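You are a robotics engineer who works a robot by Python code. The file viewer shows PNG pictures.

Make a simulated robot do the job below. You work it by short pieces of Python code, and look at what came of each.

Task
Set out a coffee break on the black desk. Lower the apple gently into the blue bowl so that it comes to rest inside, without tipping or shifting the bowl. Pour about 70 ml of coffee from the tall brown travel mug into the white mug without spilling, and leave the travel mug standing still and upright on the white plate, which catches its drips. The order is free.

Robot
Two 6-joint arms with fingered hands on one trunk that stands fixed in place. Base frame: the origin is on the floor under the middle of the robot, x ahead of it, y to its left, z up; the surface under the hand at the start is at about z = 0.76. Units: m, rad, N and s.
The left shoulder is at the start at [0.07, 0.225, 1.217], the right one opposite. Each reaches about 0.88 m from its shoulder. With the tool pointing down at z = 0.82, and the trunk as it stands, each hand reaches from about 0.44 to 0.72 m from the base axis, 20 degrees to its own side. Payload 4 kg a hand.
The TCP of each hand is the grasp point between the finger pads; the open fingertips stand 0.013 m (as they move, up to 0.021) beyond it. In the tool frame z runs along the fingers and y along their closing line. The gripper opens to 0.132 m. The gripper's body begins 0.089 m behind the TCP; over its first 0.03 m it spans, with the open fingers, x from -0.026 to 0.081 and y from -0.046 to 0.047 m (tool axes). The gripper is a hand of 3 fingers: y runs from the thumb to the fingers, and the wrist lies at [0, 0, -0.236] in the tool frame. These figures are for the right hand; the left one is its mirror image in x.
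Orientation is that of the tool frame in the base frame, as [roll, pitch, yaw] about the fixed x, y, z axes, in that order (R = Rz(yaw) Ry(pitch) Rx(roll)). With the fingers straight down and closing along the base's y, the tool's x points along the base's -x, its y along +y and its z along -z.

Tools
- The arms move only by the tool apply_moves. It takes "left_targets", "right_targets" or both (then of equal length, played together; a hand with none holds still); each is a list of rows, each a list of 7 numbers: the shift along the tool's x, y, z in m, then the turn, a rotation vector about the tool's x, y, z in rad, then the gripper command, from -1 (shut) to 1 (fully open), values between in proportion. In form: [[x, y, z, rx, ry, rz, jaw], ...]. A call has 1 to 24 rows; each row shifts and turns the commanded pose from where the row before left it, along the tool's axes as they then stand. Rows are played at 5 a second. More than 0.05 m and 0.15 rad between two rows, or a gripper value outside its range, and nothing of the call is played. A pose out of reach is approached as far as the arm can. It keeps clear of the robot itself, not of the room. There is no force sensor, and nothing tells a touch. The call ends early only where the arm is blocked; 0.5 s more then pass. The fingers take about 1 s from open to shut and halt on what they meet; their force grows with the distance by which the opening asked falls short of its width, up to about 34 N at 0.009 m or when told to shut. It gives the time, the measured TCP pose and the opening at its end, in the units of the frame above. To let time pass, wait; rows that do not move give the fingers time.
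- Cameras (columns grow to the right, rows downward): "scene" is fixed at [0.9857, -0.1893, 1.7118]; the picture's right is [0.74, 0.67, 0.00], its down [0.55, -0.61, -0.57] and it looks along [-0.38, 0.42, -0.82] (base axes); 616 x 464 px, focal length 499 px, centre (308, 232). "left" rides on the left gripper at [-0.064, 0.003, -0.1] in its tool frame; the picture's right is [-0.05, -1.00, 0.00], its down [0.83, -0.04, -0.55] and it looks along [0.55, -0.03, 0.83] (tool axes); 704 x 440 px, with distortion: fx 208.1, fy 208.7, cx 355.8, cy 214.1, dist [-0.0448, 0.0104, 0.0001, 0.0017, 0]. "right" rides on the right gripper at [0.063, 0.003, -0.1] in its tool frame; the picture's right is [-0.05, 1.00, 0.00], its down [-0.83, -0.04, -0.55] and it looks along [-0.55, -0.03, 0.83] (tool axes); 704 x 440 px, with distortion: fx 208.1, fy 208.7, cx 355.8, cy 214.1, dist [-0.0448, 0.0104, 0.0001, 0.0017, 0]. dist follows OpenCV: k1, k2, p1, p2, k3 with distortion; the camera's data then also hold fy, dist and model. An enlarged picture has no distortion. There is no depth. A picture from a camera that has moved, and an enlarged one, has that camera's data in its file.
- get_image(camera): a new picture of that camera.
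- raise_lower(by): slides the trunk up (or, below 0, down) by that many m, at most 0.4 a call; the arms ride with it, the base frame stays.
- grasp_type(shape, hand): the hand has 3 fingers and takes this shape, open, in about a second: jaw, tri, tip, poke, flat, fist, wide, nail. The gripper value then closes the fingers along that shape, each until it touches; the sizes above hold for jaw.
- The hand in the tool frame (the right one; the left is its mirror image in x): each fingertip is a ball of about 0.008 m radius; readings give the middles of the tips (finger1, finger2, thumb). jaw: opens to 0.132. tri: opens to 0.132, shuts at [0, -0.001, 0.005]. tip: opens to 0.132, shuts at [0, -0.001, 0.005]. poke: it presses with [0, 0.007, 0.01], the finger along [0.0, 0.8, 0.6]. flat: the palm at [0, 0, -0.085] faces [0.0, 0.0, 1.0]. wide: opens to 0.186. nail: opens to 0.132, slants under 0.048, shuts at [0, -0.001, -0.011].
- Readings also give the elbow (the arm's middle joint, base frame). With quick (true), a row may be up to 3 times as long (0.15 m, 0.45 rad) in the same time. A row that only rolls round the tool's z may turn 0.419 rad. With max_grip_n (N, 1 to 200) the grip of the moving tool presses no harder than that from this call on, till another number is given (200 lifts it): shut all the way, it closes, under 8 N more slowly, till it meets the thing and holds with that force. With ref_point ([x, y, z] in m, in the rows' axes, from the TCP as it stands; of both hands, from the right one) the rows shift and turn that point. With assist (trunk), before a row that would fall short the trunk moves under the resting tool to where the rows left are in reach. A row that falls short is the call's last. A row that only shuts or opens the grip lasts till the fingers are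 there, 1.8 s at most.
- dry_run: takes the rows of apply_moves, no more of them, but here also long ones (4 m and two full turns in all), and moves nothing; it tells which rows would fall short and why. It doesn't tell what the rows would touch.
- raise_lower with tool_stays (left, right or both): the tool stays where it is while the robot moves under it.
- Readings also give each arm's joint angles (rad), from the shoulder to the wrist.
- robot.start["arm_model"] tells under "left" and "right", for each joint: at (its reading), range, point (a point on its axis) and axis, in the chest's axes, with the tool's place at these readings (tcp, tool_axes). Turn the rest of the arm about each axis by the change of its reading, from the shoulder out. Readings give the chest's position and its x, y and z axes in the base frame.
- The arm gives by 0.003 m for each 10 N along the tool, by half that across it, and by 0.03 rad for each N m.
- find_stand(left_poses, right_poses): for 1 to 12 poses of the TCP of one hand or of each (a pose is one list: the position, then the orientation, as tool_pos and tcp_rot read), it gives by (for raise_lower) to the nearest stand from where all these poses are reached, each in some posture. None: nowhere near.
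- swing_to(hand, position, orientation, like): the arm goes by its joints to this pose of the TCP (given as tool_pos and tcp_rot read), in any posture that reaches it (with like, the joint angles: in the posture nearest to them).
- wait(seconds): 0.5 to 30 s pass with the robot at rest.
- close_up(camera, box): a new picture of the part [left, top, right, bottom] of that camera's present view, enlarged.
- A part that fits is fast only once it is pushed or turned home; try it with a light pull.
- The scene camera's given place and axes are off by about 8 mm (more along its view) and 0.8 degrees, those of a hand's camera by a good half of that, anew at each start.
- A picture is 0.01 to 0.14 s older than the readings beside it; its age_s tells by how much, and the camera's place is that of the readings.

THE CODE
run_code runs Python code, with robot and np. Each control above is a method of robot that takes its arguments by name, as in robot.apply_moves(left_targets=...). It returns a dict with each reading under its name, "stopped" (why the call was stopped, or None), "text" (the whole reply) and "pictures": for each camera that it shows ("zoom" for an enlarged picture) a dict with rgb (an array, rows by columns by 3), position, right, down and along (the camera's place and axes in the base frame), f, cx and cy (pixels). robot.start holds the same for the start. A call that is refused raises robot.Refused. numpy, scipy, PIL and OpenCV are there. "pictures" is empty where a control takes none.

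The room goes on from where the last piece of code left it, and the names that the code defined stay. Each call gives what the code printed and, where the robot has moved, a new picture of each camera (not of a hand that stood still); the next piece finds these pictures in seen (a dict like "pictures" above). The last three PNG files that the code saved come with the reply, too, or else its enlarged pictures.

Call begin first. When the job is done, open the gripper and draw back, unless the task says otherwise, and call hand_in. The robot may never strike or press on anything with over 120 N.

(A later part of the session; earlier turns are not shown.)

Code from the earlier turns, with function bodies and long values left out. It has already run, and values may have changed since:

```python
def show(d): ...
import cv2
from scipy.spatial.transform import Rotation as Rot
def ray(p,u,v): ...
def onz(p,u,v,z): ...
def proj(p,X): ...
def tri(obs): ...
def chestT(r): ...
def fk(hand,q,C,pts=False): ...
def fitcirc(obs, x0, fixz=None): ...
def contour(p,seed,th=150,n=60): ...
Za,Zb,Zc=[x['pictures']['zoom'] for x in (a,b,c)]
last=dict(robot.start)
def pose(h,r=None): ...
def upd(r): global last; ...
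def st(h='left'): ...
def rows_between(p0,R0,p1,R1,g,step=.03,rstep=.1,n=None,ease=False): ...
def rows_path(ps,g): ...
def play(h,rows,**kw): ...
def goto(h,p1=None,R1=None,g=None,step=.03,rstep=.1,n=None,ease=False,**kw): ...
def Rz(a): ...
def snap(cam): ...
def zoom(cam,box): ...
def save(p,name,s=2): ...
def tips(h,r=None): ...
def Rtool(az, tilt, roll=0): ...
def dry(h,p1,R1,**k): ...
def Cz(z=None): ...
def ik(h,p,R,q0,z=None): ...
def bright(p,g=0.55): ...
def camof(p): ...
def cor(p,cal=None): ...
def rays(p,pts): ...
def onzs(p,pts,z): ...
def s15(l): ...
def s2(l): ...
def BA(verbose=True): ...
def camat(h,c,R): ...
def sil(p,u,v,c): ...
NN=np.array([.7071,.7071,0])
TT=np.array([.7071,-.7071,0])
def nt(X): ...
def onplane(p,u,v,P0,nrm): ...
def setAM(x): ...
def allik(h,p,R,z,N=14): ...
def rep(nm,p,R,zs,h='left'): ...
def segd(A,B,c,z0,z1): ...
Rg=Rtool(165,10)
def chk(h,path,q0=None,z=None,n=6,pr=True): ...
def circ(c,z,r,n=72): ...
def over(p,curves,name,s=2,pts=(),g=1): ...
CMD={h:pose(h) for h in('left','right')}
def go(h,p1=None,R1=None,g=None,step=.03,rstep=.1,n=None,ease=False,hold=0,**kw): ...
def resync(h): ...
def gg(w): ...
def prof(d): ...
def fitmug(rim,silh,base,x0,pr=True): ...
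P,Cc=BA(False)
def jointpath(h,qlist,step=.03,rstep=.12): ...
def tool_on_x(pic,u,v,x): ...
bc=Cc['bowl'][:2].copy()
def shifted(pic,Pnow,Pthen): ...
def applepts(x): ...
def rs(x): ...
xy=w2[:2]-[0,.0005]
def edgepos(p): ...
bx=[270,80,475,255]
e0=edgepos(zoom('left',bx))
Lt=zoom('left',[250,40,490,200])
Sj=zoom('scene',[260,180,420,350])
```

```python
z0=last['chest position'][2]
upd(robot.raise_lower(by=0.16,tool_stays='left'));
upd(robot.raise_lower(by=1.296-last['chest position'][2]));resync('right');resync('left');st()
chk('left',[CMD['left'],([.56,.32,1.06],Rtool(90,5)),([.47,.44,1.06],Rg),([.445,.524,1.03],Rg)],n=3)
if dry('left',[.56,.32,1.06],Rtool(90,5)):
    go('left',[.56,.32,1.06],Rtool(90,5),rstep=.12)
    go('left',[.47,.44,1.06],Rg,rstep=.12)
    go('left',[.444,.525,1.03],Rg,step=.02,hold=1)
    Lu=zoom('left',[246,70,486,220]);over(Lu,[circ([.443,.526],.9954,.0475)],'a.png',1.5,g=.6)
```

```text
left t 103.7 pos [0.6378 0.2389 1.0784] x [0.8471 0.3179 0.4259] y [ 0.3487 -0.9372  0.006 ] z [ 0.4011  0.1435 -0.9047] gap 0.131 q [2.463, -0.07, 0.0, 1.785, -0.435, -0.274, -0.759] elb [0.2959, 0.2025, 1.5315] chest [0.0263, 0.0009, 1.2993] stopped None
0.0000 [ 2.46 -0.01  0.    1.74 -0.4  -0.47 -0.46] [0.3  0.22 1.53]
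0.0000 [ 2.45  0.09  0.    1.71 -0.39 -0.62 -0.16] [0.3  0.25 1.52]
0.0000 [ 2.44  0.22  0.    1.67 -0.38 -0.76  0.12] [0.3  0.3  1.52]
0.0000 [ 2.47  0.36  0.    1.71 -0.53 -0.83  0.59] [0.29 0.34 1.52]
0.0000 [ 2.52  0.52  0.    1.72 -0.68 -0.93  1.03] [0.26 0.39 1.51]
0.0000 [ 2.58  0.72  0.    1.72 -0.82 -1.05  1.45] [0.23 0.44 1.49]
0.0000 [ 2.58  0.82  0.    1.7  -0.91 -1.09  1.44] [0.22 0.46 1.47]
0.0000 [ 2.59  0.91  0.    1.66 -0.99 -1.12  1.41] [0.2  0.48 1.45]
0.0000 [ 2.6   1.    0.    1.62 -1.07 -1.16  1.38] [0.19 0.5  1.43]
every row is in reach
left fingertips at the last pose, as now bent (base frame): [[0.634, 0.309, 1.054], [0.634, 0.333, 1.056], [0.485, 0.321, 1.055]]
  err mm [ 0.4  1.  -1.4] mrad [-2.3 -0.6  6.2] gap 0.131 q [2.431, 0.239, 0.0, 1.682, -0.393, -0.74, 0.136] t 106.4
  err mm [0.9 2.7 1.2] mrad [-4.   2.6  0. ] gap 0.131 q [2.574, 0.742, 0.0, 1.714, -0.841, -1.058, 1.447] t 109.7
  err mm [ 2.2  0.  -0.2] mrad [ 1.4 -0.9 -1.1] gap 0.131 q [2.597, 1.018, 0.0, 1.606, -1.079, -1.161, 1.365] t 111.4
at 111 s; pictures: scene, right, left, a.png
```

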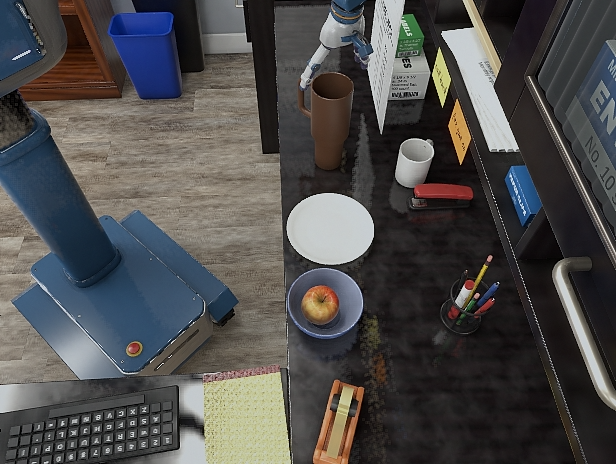

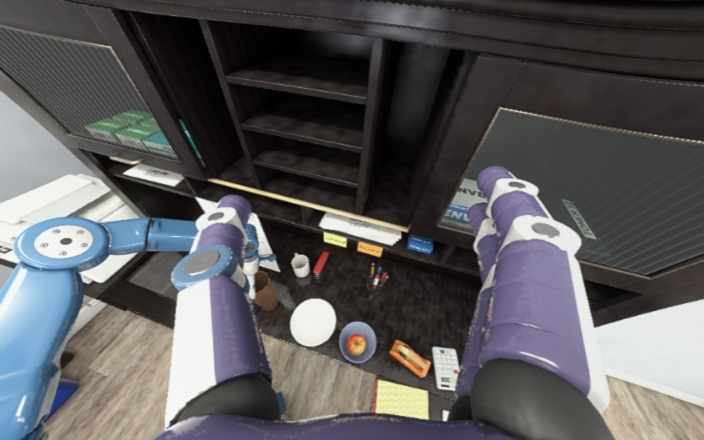

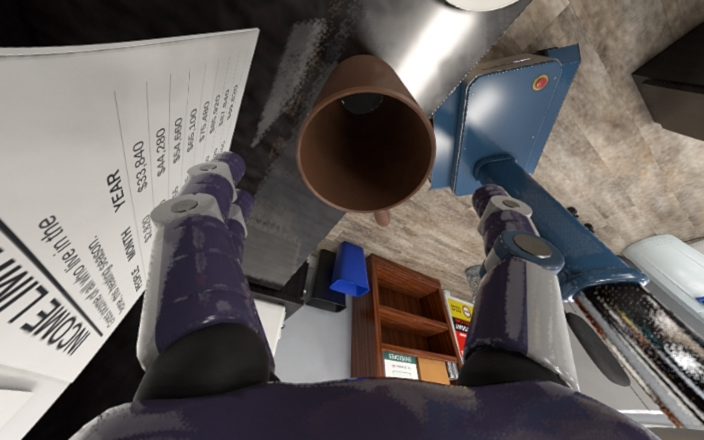

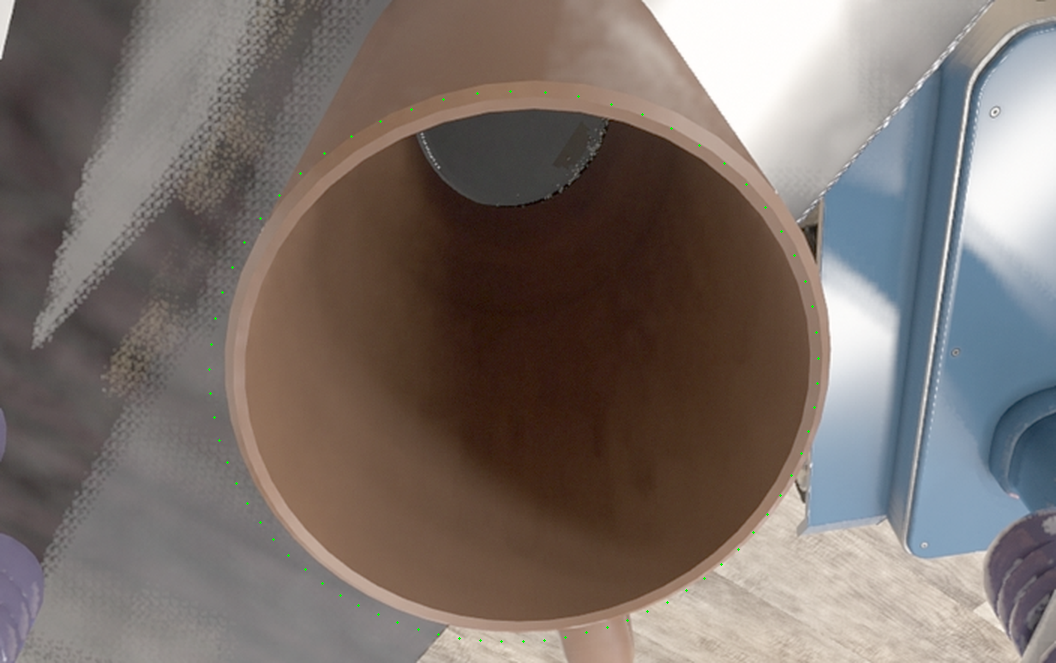

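```python
go('left',[.4415,.5235,.964],step=.012,ease=True,hold=1)
go('left',g=gg(.10))
go('left',g=-1,hold=3,max_grip_n=34);print(last['left_fingertips'])
ZG2=last['left_tool_pos'][2];La1=snap('left')
go('left',CMD['left'][0]+[0,0,.04],n=7,ease=True,hold=1)
La2=snap('left');save(np.hstack([bright(La1)[:320,200:540],bright(La2)[:320,200:540]]),'b.png',2)
plc=Cc['plate'][:2].copy();Rp=Rz(-153)@Rg
chk('left',[CMD['left'],([.52,.43,1.004],Rz(-40)@Rg),(np.r_[plc,1.004],Rp),(np.r_[plc,.97],Rp)],n=3)
```

```text
err mm [ 0.9  1.9 -1.7] mrad [ 0.4 -0.7 -0.9] gap 0.131 q [2.384, 0.97, 0.0, 1.573, -1.025, -0.963, 1.346] t 113.7
  err mm [ 0.9  1.8 -1.5] mrad [ 0.4 -0.7 -0.9] gap 0.0964 q [2.384, 0.97, 0.0, 1.574, -1.025, -0.963, 1.346] t 115.4
  err mm [ 1.1  2.  -2. ] mrad [ 3.3 -1.4 -1.4] gap 0.0791 q [2.384, 0.97, 0.0, 1.576, -1.03, -0.962, 1.351] t 117.5
[[-0.012, 0.0491, 0.0054], [0.012, 0.0466, 0.0051], [-0.0006, -0.0519, 0.0034]]
  err mm [1.3 2.5 0.5] mrad [ 1.4 -0.9 -1.1] gap 0.0791 q [2.538, 1.021, 0.0, 1.614, -1.091, -1.096, 1.377] t 119.5
0.0000 [ 2.45  0.81  0.    1.64 -0.95 -0.98  1.19] [0.24 0.46 1.45]
0.0000 [ 2.39  0.65  0.    1.63 -0.83 -0.9   0.99] [0.27 0.42 1.46]
0.0000 [ 2.34  0.51  0.    1.62 -0.73 -0.83  0.78] [0.3  0.38 1.47]
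0.0000 [ 2.35  0.43  0.    1.67 -0.75 -0.7   0.23] [0.31 0.36 1.48]
0.0000 [ 2.35  0.38  0.    1.69 -0.7  -0.57 -0.42] [0.31 0.35 1.48]
0.0000 [ 2.33  0.36  0.    1.65 -0.48 -0.5  -1.25] [0.32 0.34 1.48]
0.0000 [ 2.3   0.36  0.    1.64 -0.48 -0.48 -1.25] [0.32 0.34 1.47]
0.0000 [ 2.27  0.35  0.    1.63 -0.48 -0.46 -1.25] [0.33 0.34 1.47]
0.0000 [ 2.24  0.35  0.    1.62 -0.47 -0.44 -1.25] [0.33 0.34 1.46]
at 120 s; pictures: scene, left, b.png
```

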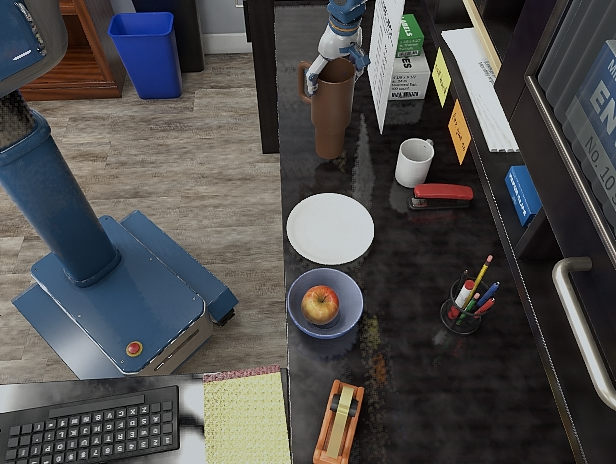

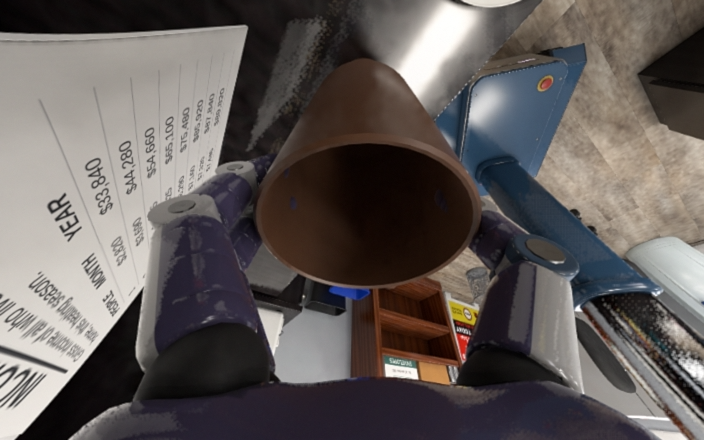

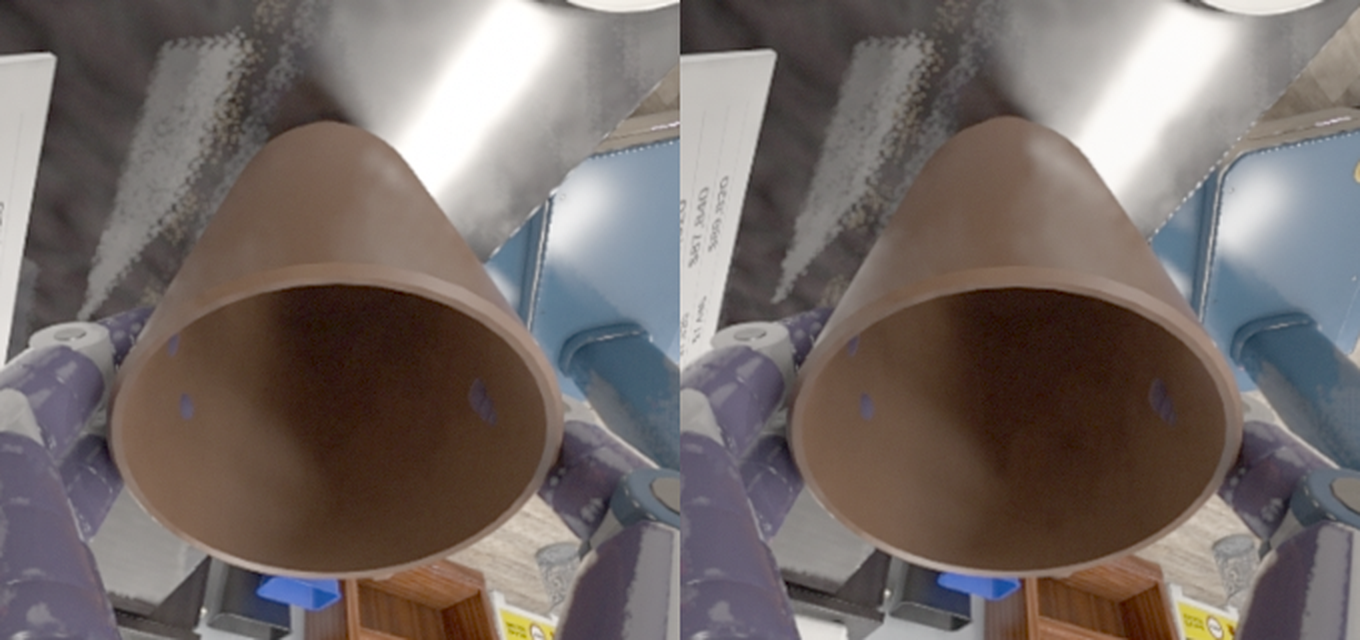

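```python
go('left',[.52,.43,1.004],Rz(-40)@Rg,step=.02,rstep=.1,ease=True)
go('left',np.r_[plc,1.004],Rp,step=.02,rstep=.125,ease=True,hold=1)
go('left',np.r_[plc,.984],n=4,hold=1)
Si=zoom('scene',[270,110,400,270]);Lm=zoom('left',[200,20,540,300])
save(bright(Lm,.6),'a.png',1.5);save(bright(Si,.7),'b.png',2)
```

```text
err mm [ 0.6  1.7 -0.8] mrad [-5.5  1.7 -3.9] gap 0.0791 q [2.332, 0.538, 0.0, 1.614, -0.747, -0.82, 0.775] t 122.6
  err mm [0.9 1.5 0.3] mrad [-6.1  2.3 -0.4] gap 0.0788 q [2.316, 0.384, 0.0, 1.653, -0.504, -0.483, -1.241] t 128.3
  err mm [ 0.6  0.8 -0.1] mrad [-2.1  2.2 -3.7] gap 0.0788 q [2.265, 0.372, 0.0, 1.642, -0.506, -0.447, -1.236] t 130.0
at 130 s; pictures: scene, left, a.png, b.png
```

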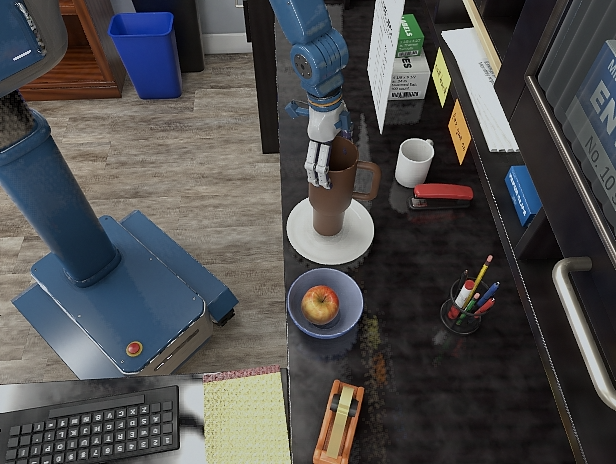

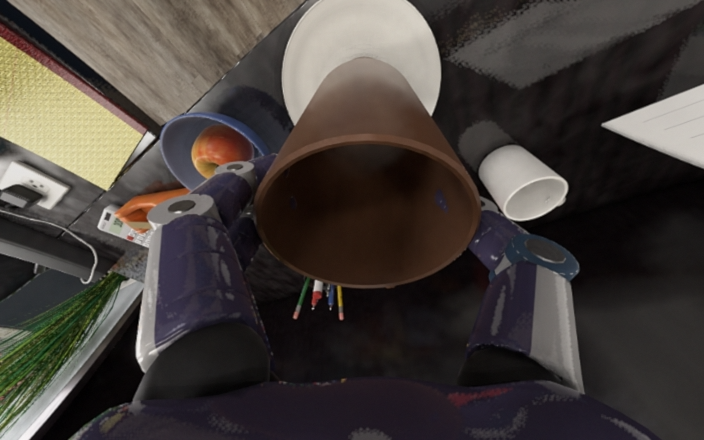

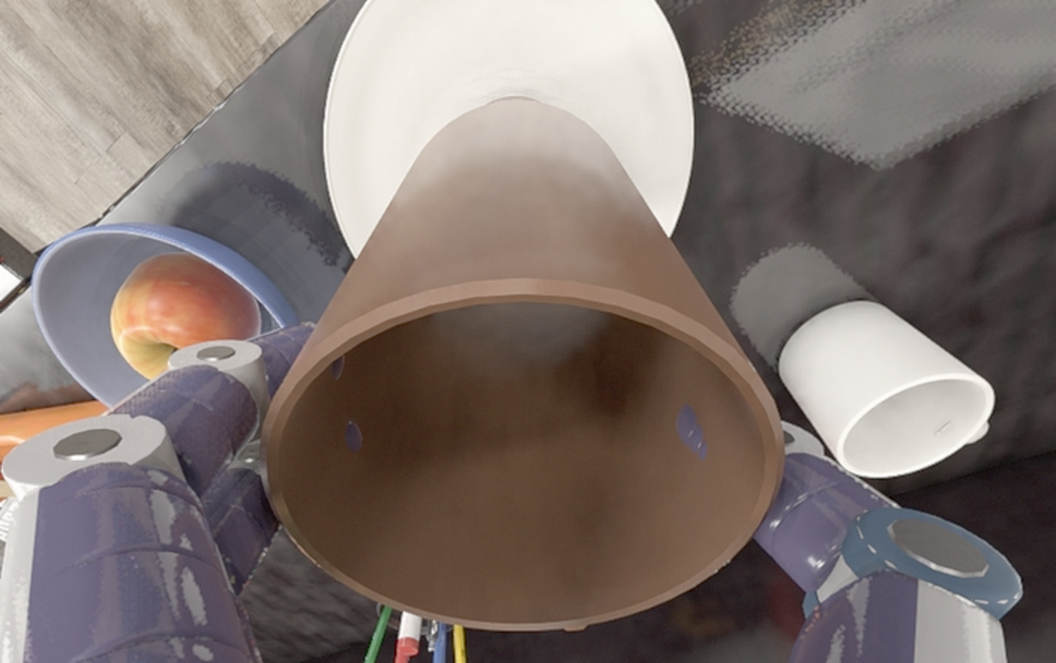

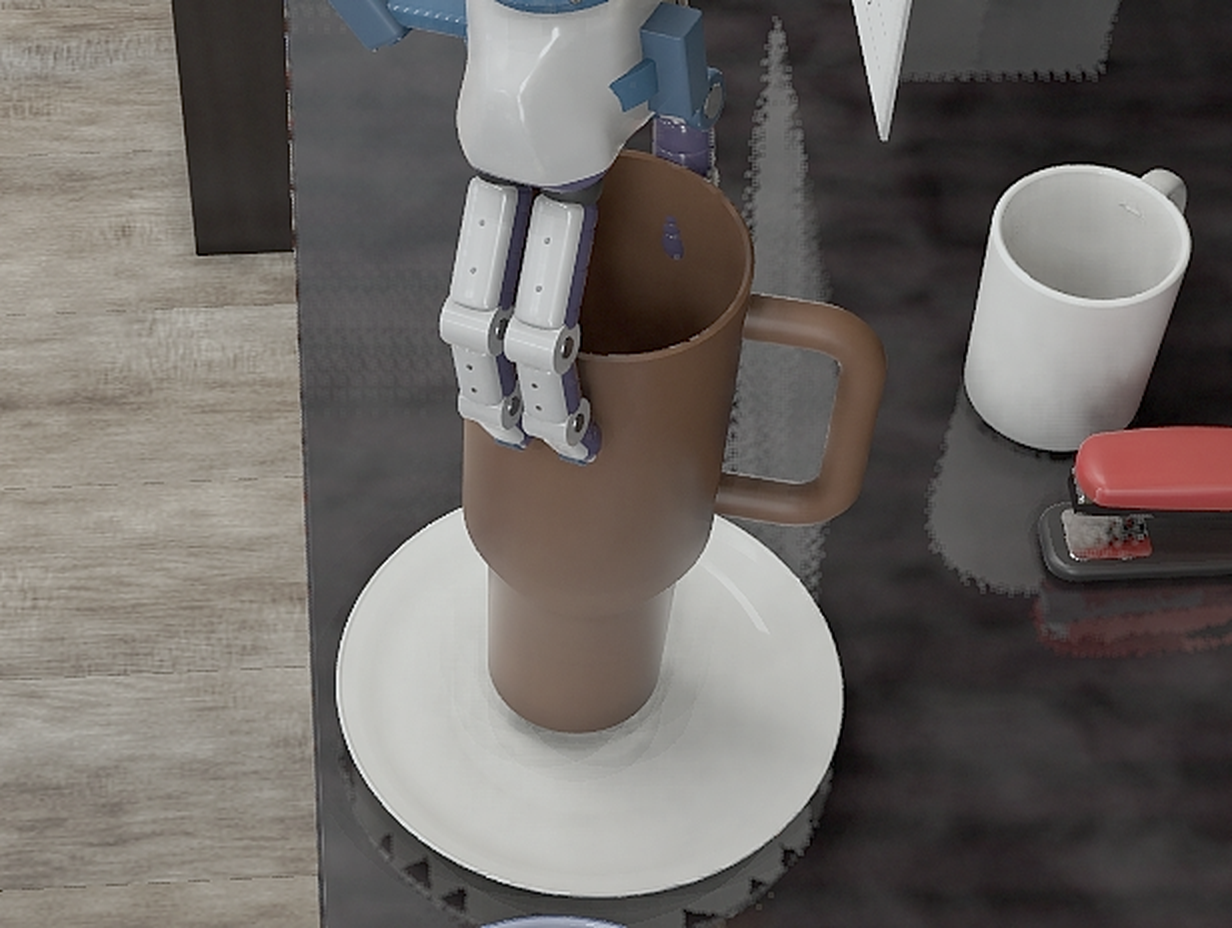

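```python
c,a=fitmug([(Lm,s15([(266,470),(282,395),(335,332),(420,291),(525,278),(625,291),(715,338),(768,400),(784,462),(762,530),(695,590),(605,623),(520,630),(425,619),(340,580),(288,530)])),(Si,s2([(585,360),(620,363),(680,349),(730,316),(755,262),(740,210),(700,173),(630,151)]))],
 [(Si,s2([(464,430),(463,500),(488,590),(489,660),(746,320),(730,420),(714,520),(673,600),(662,670)])),(Lm,s15([(320,315),(365,240),(405,175),(725,325),(680,250),(635,185)]))],
 [(Si,s2([(495,690),(525,720),(577,733),(625,720),(654,692)]))],[.59,.35,1,0,0,1])
p,R=pose('left');print(p,R.T@(c-p),R.T@a)
```

```text
rim [0.5899 0.3544 1.0182] axis [ 0.0254 -0.0052  0.9997] tilt 1.5 az -12 base [0.584  0.3557 0.7828] lowest 0.7819 rms 0.0009
[0.5935 0.3541 0.9839] [ 0.0025 -0.001  -0.0344] [ 0.1945  0.0118 -0.9808]
at 130 s; pictures: none, as the robot has not moved
```

```python
def lev(a):
    v=np.cross(a,[0,0,1.]);return Rot.from_rotvec(v/np.linalg.norm(v)*np.arccos(a[2])).as_matrix()
Rp2=lev(a)@Rp;xy=plc+[.003,-.001]
go('left',np.r_[xy,.979],Rp2,n=3,hold=1)
def rimv(p):
    g=cv2.GaussianBlur(p['rgb'].astype(np.float32).mean(2),(0,0),1);return g
bx=[250,100,490,300];ref=rimv(zoom('left',bx))
def shift(p):
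    g=rimv(p);m=cv2.matchTemplate(g[40:150,250:450],ref[60:130,270:430],cv2.TM_CCOEFF_NORMED);j,i=np.unravel_index(m.argmax(),m.shape)
    dj=(m[j-1,i]-m[j+1,i])/(2*(m[j-1,i]-2*m[j,i]+m[j+1,i])) if 0<j<m.shape[0]-1 else 0
    return round(j-20+dj,2)
errs=[]
for z in np.arange(.977,.9635,-.002):
    go('left',np.r_[xy,z],n=1,hold=1);e=last['left_tool_pos'][2]-z;errs.append(e);print(round(z,4),last['left_tool_pos'],shift(zoom('left',bx)))
    if len(errs)>1 and e>np.mean(errs[:2])+.0018: break
Si=zoom('scene',[280,180,380,270]);save(bright(Si,1.3),'b.png',1.5)
```

```text
err mm [0.3 0.4 0. ] mrad [ 2.1  8.9 -2.6] gap 0.0788 q [2.253, 0.372, 0.0, 1.641, -0.511, -0.412, -1.225] t 131.0
  err mm [2.1 0.9 1.1] mrad [ 2.1  8.9 -2.6] gap 0.0788 q [2.251, 0.37, 0.0, 1.642, -0.511, -0.41, -1.225] t 131.5
0.977 [0.598, 0.3532, 0.9781] -2.09
  err mm [2.2 1.4 1. ] mrad [ 2.1  8.9 -2.6] gap 0.0788 q [2.246, 0.372, 0.0, 1.639, -0.51, -0.407, -1.227] t 132.1
0.975 [0.5981, 0.3537, 0.976] -2.06
  err mm [ 1.8 -0.4  1.4] mrad [ 2.1  8.9 -2.6] gap 0.0788 q [2.239, 0.368, 0.0, 1.637, -0.506, -0.403, -1.229] t 132.9
0.973 [0.5977, 0.3519, 0.9744] -1.62
  err mm [0.8 1.5 0.3] mrad [ 0.2  8.5 -3. ] gap 0.0788 q [2.236, 0.37, 0.0, 1.635, -0.508, -0.4, -1.229] t 133.4
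0.971 [0.5967, 0.3538, 0.9713] -1.7
  err mm [-0.3  0.9  1.2] mrad [ 0.2  8.5 -3. ] gap 0.0788 q [2.232, 0.372, 0.0, 1.637, -0.511, -0.396, -1.225] t 133.9
0.969 [0.5956, 0.3532, 0.9702] -1.06
  err mm [0.4 0.  1.9] mrad [ 2.1  8.9 -2.6] gap 0.0788 q [2.227, 0.368, 0.0, 1.635, -0.511, -0.391, -1.223] t 134.6
0.967 [0.5963, 0.3523, 0.9689] -2.31
  err mm [0.1 0.5 3.5] mrad [-3.3  5.7 -5.8] gap 0.0788 q [2.225, 0.374, 0.0, 1.632, -0.499, -0.389, -1.243] t 135.3
0.965 [0.596, 0.3528, 0.9685] -2.04
at 135 s; pictures: scene, left, b.png
```

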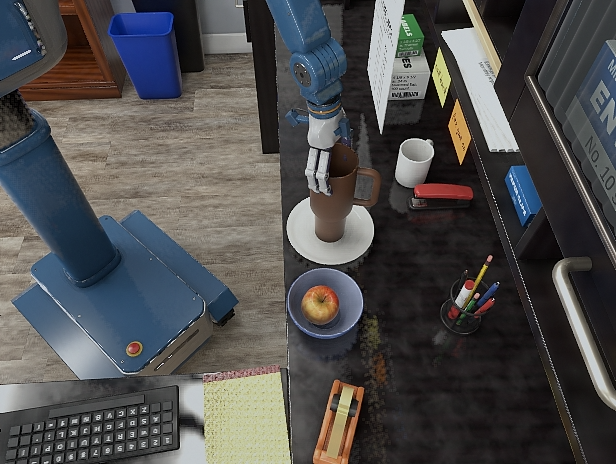

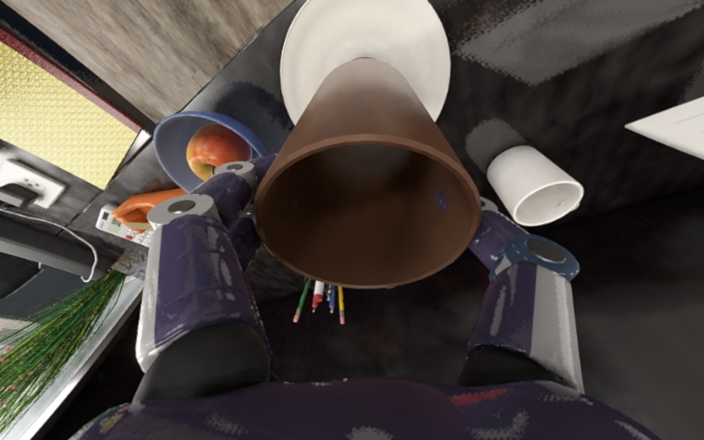

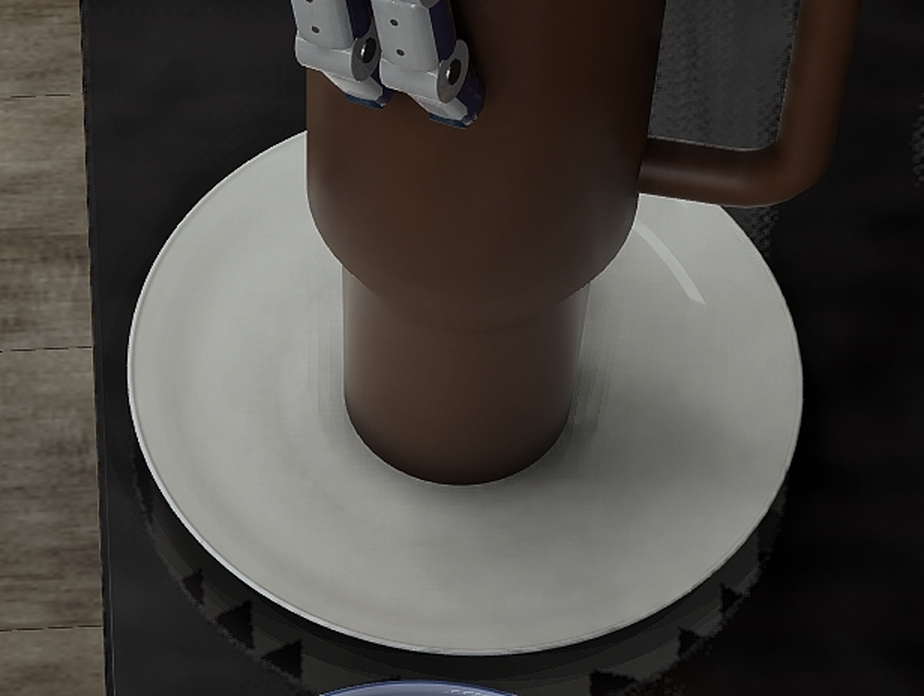

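```python
go('left',np.r_[xy,.967],n=1)
go('left',g=gg(.092),hold=1)
go('left',g=1,hold=1)
go('left',np.r_[xy,1.04],step=.015,ease=True)
Rv=Rtool(15,0);PV=camat('left',np.r_[plc-.012*np.array([np.cos(.26),np.sin(.26)]),1.14],Rv);print(PV)
go('left',PV,Rv,step=.02,hold=2)
Lv=snap('left');cc=proj(cor(Lv),np.r_[plc,1.0])[0];print(cc)
BXV=[215,0,505,182];Lw=zoom('left',BXV);cc=proj(cor(Lv),np.r_[plc,.8])[0];BXC=[cc[0]-58,cc[1]-36,cc[0]+59,cc[1]+37];Lx=zoom('left',BXC)
save(bright(Lw,.5),'a.png',1.5);save(bright(Lx,.5),'b.png',1.5)
```

```text
err mm [0.3 0.3 1.6] mrad [-3.7  7.7 -5.8] gap 0.0788 q [2.227, 0.374, 0.0, 1.634, -0.499, -0.393, -1.243] t 135.9
  err mm [0.5 0.5 1.5] mrad [-3.3  5.7 -5.8] gap 0.0929 q [2.224, 0.372, 0.0, 1.628, -0.492, -0.391, -1.248] t 137.8
  err mm [-0.4  0.1  1.1] mrad [-3.3  5.7 -5.8] gap 0.132 q [2.224, 0.374, 0.0, 1.632, -0.497, -0.389, -1.244] t 138.7
  err mm [ 0.   2.  -0.6] mrad [-2.1  4.9 -5.6] gap 0.132 q [2.403, 0.391, 0.0, 1.674, -0.511, -0.531, -1.244] t 140.6
[0.6423 0.3696 1.04  ]
  err mm [-1.4  1.4  1.4] mrad [-1.1  1.8 -1.8] gap 0.132 q [2.155, 0.312, 0.0, 1.164, -0.202, -0.962, -1.459] t 141.9
[359.0511  84.6181]
at 142 s; pictures: scene, left, a.png, b.png
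```

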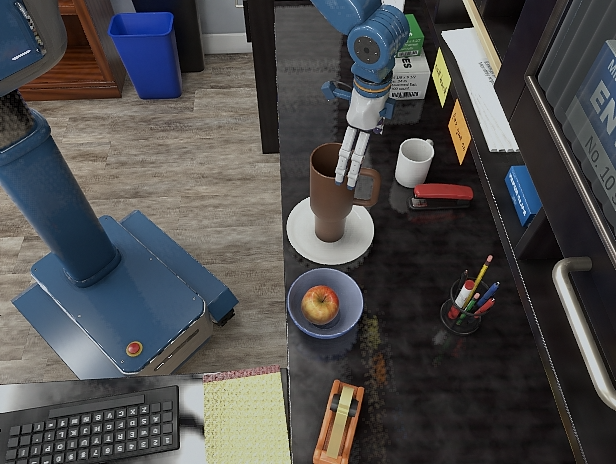

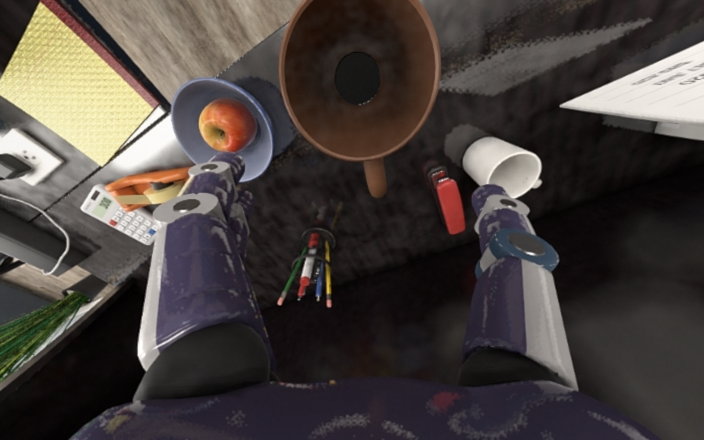

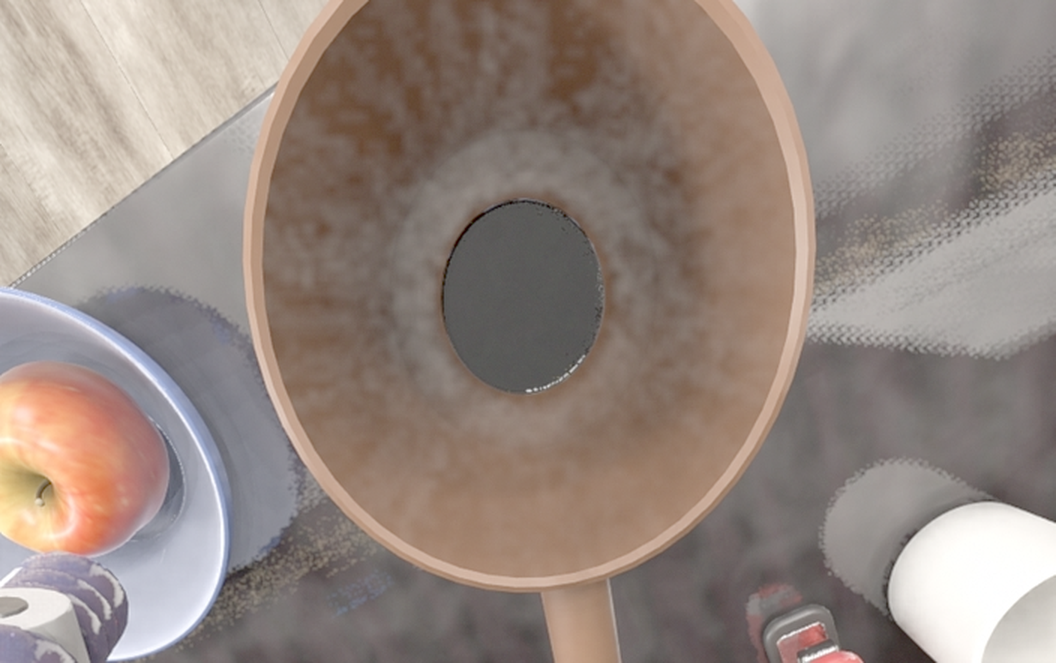

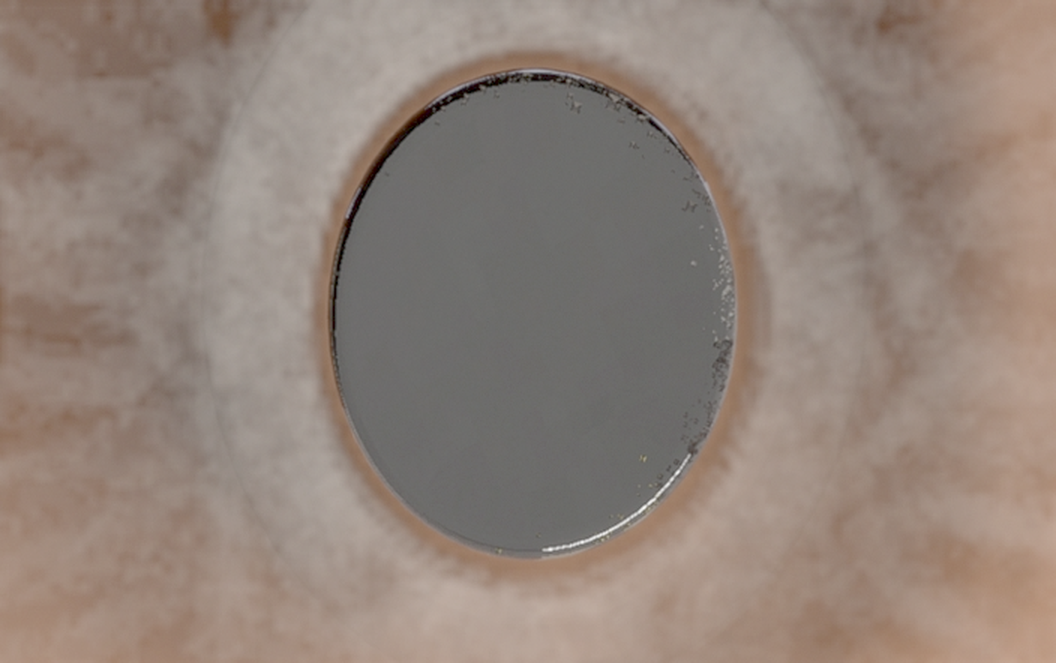

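```python
ZR=.9954+.0067
rimw=s15([(320,0),(265,105),(244,240),(262,380),(325,495),(420,570),(530,593),(640,570),(735,495),(797,380),(816,240),(797,105),(742,0)])
x=fitcirc([(cor(Lw),rimw)],[.59,.35,1,.047],fixz=ZR)[0];print(x);tmp2=x[:2].copy()
cofx=s15([(329,310),(347,205),(400,125),(470,79),(533,68),(600,81),(665,125),(718,205),(738,310),(720,410),(668,497),(600,548),(533,559),(470,547),(400,497),(348,410)])
print('coffee',fitcirc([(cor(Lx),cofx)],[.59,.35,.8,.03],fixz=.80)[0])
X=onz(cor(Lv),377,190,ZR-.02);d=X[:2]-tmp2;print('handle az',np.degrees(np.arctan2(d[1],d[0])),np.linalg.norm(d))
HP=np.array([[x_,y_,z_] for x_ in(-.028,.028) for y_ in(-.084,.084) for z_ in(.013,-.05)]+[[-.085,y_,z_] for y_ in(-.02,.02) for z_ in(-.085,-.13)]+[[.06,0,-.09],[0,0,0]]+[[x_,y_,z_] for x_ in(-.045,.045) for y_ in(-.047,.047) for z_ in(-.089,-.16,-.236,-.28)])
def clear(q,z=None):
    T=fk('left',q,Cz(z));X=HP@T[:3,:3].T+T[:3,3]
    dm=np.hypot(np.maximum(np.hypot(*(X[:,:2]-tmp2).T)-.048,0),np.maximum(0,X[:,2]-ZR)).min()
    return 'tcp %s mug %.3f nmax %.3f zmin %.3f'%(np.round(T[:3,3],3),dm,(X@NN).max(),X[:,2].min())
pA=np.array([.57,.21,1.17]);RA_=Rtool(0,20,180)
qA=chk('left',[CMD['left'],([.60,.27,1.12],Rtool(90,0)),(pA,RA_)],n=3)
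pB=np.array([.64,.23,1.20]);RB_=Rtool(0,85,180);qB,e=ik('left',pB,RB_,[2.3,0,0,2.1,0,1.3,1.57]);print(qB,e)
for t in np.linspace(0,1,7): print(clear(qA+(qB-qA)*t))
```

```text
[0.5928 0.3537 2.2136 0.0477]
coffee [0.5918 0.3537 0.8002 0.033 ]
handle az 29.900711294192284 0.08133000500963053
0.0000 [ 2.26  0.25  0.    1.3  -0.2  -0.94 -0.96] [0.33 0.3  1.47]
0.0000 [ 2.36  0.19  0.    1.4  -0.17 -0.94 -0.48] [0.32 0.28 1.5 ]
0.0000 [ 2.44  0.12  0.    1.48 -0.11 -0.95 -0.01] [0.3  0.26 1.52]
0.0000 [ 2.56  0.12  0.    1.64 -0.04 -0.8   0.47] [0.27 0.26 1.55]
0.0000 [ 2.69  0.07  0.    1.8   0.01 -0.63  0.99] [0.24 0.25 1.57]
0.0000 [ 2.79 -0.06  0.    1.93  0.09 -0.5   1.53] [0.21 0.2  1.59]
[ 2.5204  0.0396  0.      2.2455 -0.0257  1.2223  1.5461] 3.580494796025918e-11
tcp [0.57 0.21 1.17] mug 0.148 nmax 0.633 zmin 1.148
tcp [0.602 0.217 1.156] mug 0.130 nmax 0.660 zmin 1.130
tcp [0.627 0.222 1.151] mug 0.122 nmax 0.681 zmin 1.121
tcp [0.644 0.226 1.154] mug 0.124 nmax 0.694 zmin 1.122
tcp [0.652 0.228 1.164] mug 0.134 nmax 0.699 zmin 1.131
tcp [0.651 0.229 1.179] mug 0.150 nmax 0.696 zmin 1.146
tcp [0.64 0.23 1.2 ] mug 0.166 nmax 0.685 zmin 1.148
at 142 s; pictures: none, as the robot has not moved
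```

```python
go('left',[.63,.35,1.09],step=.025)
go('left',[.60,.27,1.12],Rtool(90,0),rstep=.12)
go('left',pA,RA_,rstep=.12)
def rpy(R): return list(map(float,Rot.from_matrix(R).as_euler('xyz')))
r=upd(robot.swing_to(hand='left',position=list(map(float,pB)),orientation=rpy(RB_),like=list(map(float,qB))));st();CMD['left']=(pB,RB_)
```

```text
err mm [1.1 1.  0.3] mrad [1.5 0.4 0.2] gap 0.132 q [2.293, 0.286, 0.0, 1.264, -0.22, -1.002, -1.41] t 143.0
  err mm [ 1.1 -0.8 -1.1] mrad [-4.  -3.6 -0.8] gap 0.132 q [2.449, 0.122, 0.0, 1.491, -0.112, -0.934, -0.014] t 145.7
  err mm [-0.2  1.5  0.4] mrad [ 0.6  1.1 -1.4] gap 0.132 q [2.798, -0.056, 0.0, 1.962, 0.094, -0.471, 1.524] t 148.8
left t 151.2 pos [0.6409 0.2307 1.1994] x [-0.0887 -0.0016 -0.9961] y [-0.0051  1.     -0.0012] z [ 0.996   0.0049 -0.0887] gap 0.132 q [2.478, 0.033, 0.0, 2.29, -0.014, 1.311, 1.548] elb [0.2925, 0.2389, 1.5353] chest [0.0242, 0.0007, 1.2981] stopped None
at 151 s; pictures: scene, left
```

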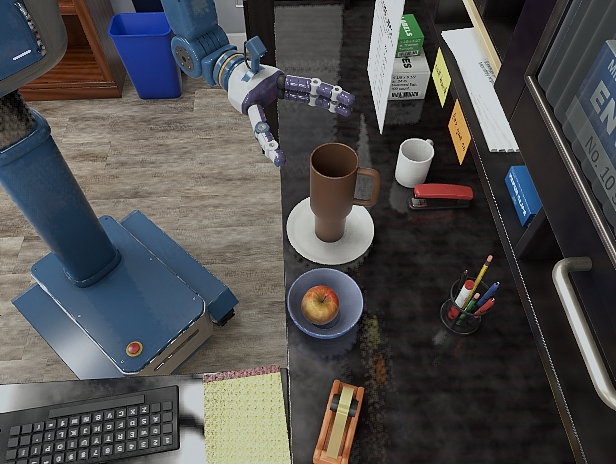

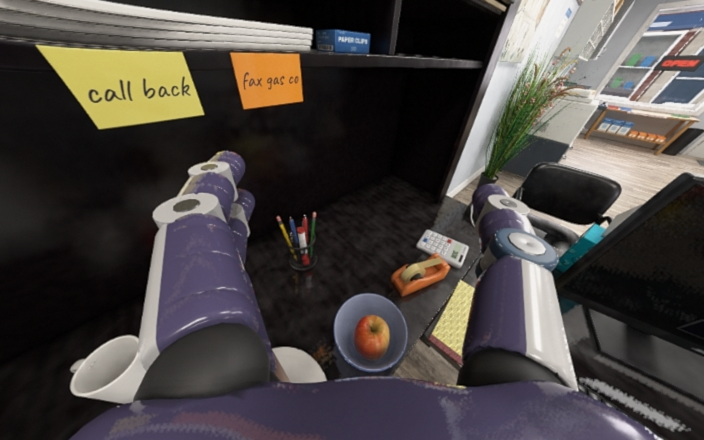

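```python
def clear(q,z=None,w=.084):
    T,P=fk('left',q,Cz(z),True);H=HP.copy();H[:8,1]=np.sign(H[:8,1])*w;X=H@T[:3,:3].T+T[:3,3]
    Xe=np.concatenate([X]+[X[i]+(X[j]-X[i])*np.linspace(0,1,5)[:,None] for i,j in((0,1),(2,3),(4,5),(6,7))])
    dm=np.hypot(np.maximum(np.hypot(*(Xe[:,:2]-tmp2).T)-.048,0),np.maximum(0,Xe[:,2]-ZR)).min()
    ds=np.sqrt((Xe@NN-.813)**2+np.maximum(Xe@TT+.062,0)**2+np.maximum(.838-Xe[:,2],0)**2).min()
    dh=np.hypot(np.maximum(.81-Xe@NN,0),np.maximum(1.207-Xe[:,2],0)).min()
    return 'tcp %s q %s tmug %.3f forearm %.3f sheet %.3f hutch %.3f zmin %.3f'%(np.round(T[:3,3],3),np.round(q,2),dm,segd(P[3],P[5],tmp2,0,ZR)-.05,ds,dh,Xe[:,2].min())
def chk2(path,z=None,n=3,q0=None,w=.084):
    q=np.array(last['left_joint angles'] if q0 is None else q0);p0,R0=path[0]
    for p1,R1 in path[1:]:
        rv=Rot.from_matrix(R0.T@R1).as_rotvec();p1=np.array(p1,float)
        for t in np.linspace(0,1,n+1)[1:]:
            q,e=ik('left',p0+(p1-p0)*t,R0@Rot.from_rotvec(rv*t).as_matrix(),q,z);print('%.3f'%e,clear(q,z,w))
        p0,R0=p1,R1
    return q
RI=Rtool(35,70,180);camI=.835*NN+.04*TT+[0,0,1.06];PI=camat('left',camI,RI);print(PI)
W1=np.array([.59,.46,1.09]);W2=np.array([.635,.55,1.04])
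q=chk2([CMD['left'],(W1,RI)])
print(clear(ik('left',W1,RI,q,1.12)[0],1.12))
chk2([(W1,RI),(W2,RI),(PI,RI)],z=1.12,q0=q,w=.07)
```

```text
[0.6795 0.601  0.9657]
0.000 tcp [0.623 0.307 1.163] q [2.49 0.27 0.   2.25 0.07 1.21 1.36] tmug 0.127 forearm 0.213 sheet 0.240 hutch 0.093 zmin 1.120
0.000 tcp [0.607 0.383 1.127] q [2.45 0.51 0.   2.21 0.16 1.19 1.18] tmug 0.096 forearm 0.191 sheet 0.162 hutch 0.084 zmin 1.092
0.000 tcp [0.59 0.46 1.09] q [2.42 0.69 0.   2.12 0.27 1.17 1.02] tmug 0.059 forearm 0.166 sheet 0.083 hutch 0.100 zmin 1.059
tcp [0.592 0.459 1.089] q [2.97 0.78 0.   2.19 0.65 1.03 0.49] tmug 0.058 forearm 0.163 sheet 0.084 hutch 0.101 zmin 1.058
0.000 tcp [0.605 0.49  1.073] q [2.94 0.92 0.   2.11 0.58 1.   0.4 ] tmug 0.056 forearm 0.143 sheet 0.078 hutch 0.086 zmin 1.043
0.000 tcp [0.62  0.52  1.057] q [2.88 0.98 0.   2.02 0.51 0.95 0.38] tmug 0.051 forearm 0.124 sheet 0.062 hutch 0.065 zmin 1.026
0.000 tcp [0.635 0.55  1.04 ] q [2.8  0.99 0.   1.92 0.46 0.87 0.39] tmug 0.060 forearm 0.109 sheet 0.046 hutch 0.061 zmin 1.009
0.000 tcp [0.65  0.567 1.015] q [2.68 0.94 0.   1.83 0.4  0.81 0.52] tmug 0.054 forearm 0.089 sheet 0.042 hutch 0.077 zmin 0.984
0.000 tcp [0.665 0.584 0.99 ] q [2.56 0.89 0.   1.73 0.34 0.75 0.65] tmug 0.056 forearm 0.073 sheet 0.048 hutch 0.093 zmin 0.960
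0.000 tcp [0.679 0.601 0.966] q [2.43 0.84 0.   1.63 0.28 0.69 0.78] tmug 0.061 forearm 0.064 sheet 0.054 hutch 0.117 zmin 0.935
at 151 s; pictures: none, as the robot has not moved
```

```python
go('left',W1,RI,g=gg(.085),step=.025,rstep=.08)
upd(robot.raise_lower(by=1.15-last['chest position'][2],tool_stays='left'));resync('right');print(pose('left')[0]-CMD['left'][0])
go('left',W2,RI,step=.02);go('left',PI,RI,step=.02,hold=2)
mc=Cc['mug'][:2].copy()
M0=snap('left');cc=proj(cor(M0),np.r_[mc,.83])[0];print(cc);BXM=[cc[0]-96,cc[1]-60,cc[0]+96,cc[1]+60]
Mz0=zoom('left',BXM);save(bright(Mz0,1.6),'a.png',1.5)
```

```text
err mm [ 0.6 -3.1 -1.3] mrad [ 0.9 -0.9 -0.7] gap 0.0839 q [2.367, 0.668, 0.0, 2.162, 0.246, 1.237, 1.089] t 154.0
[-0.001  -0.0008 -0.0009]
  err mm [-1.7 -1.4 -1. ] mrad [0.  0.9 9.2] gap 0.0839 q [2.705, 0.976, 0.0, 1.937, 0.363, 0.908, 0.539] t 158.5
  err mm [-2.8 -0.3 -0.2] mrad [ 0.  -2.8  2.4] gap 0.0839 q [2.327, 0.826, 0.0, 1.616, 0.176, 0.738, 0.934] t 161.0
[315.2404 301.8827]
at 161 s; pictures: scene, right, left, a.png
```

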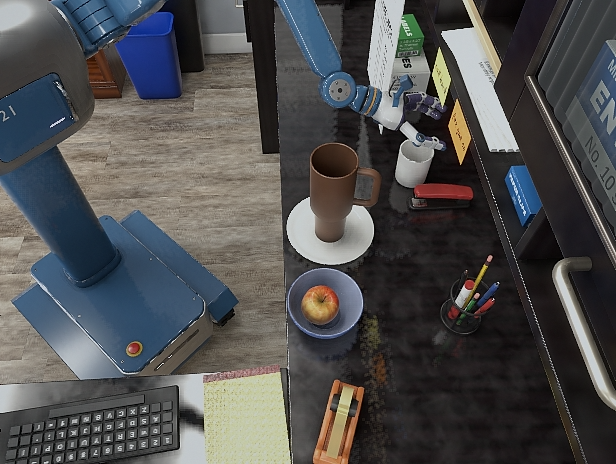

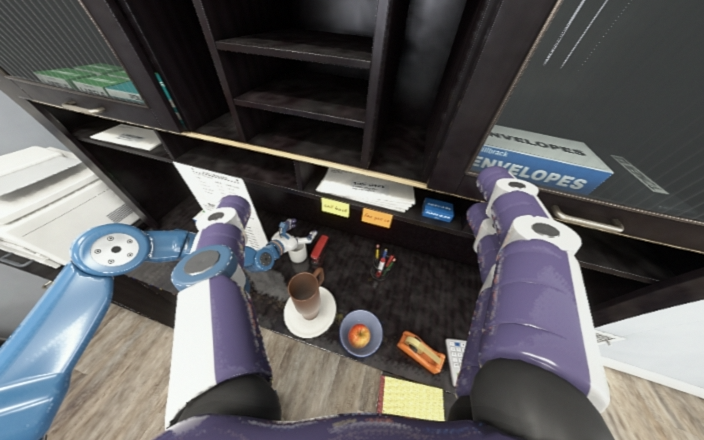

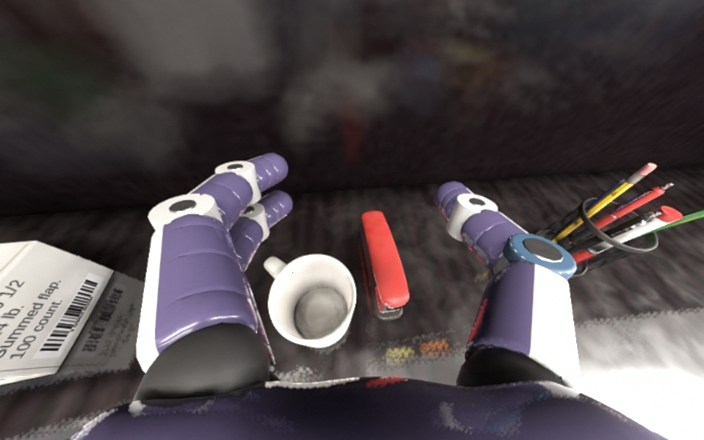

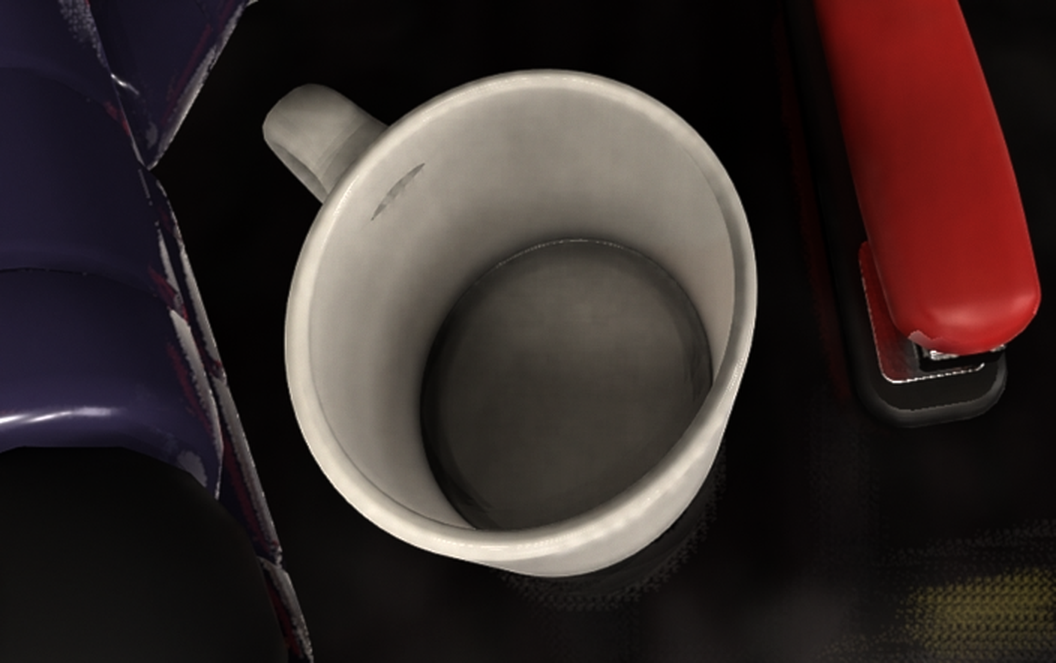

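```python
PI2=PI-.075*NN+[0,0,.045];chk2([CMD['left'],(PI2,RI)],w=.07,n=2)
go('left',PI2,RI,step=.02,hold=2)
M1=snap('left');cc=proj(cor(M1),np.r_[mc,.83])[0];print(cc);BXM2=[cc[0]-64,cc[1]-44,cc[0]+64,cc[1]+36]
Mz1=zoom('left',BXM2);save(bright(Mz1,1.3),'a.png',1.5);save(bright(Mz0,.9),'b.png',1.5)
```

```text
0.000 tcp [0.653 0.575 0.988] q [2.49 0.89 0.   1.77 0.26 0.81 0.75] tmug 0.052 forearm 0.074 sheet 0.040 hutch 0.099 zmin 0.957
0.000 tcp [0.626 0.548 1.011] q [2.65 1.   0.   1.93 0.3  0.91 0.58] tmug 0.053 forearm 0.094 sheet 0.043 hutch 0.091 zmin 0.980
  err mm [-0.1 -0.5 -1.1] mrad [-1.1  0.1  1.3] gap 0.0839 q [2.637, 0.998, 0.0, 1.958, 0.274, 0.946, 0.614] t 163.3
[314.459  254.6635]
at 163 s; pictures: scene, left, a.png, b.png
```

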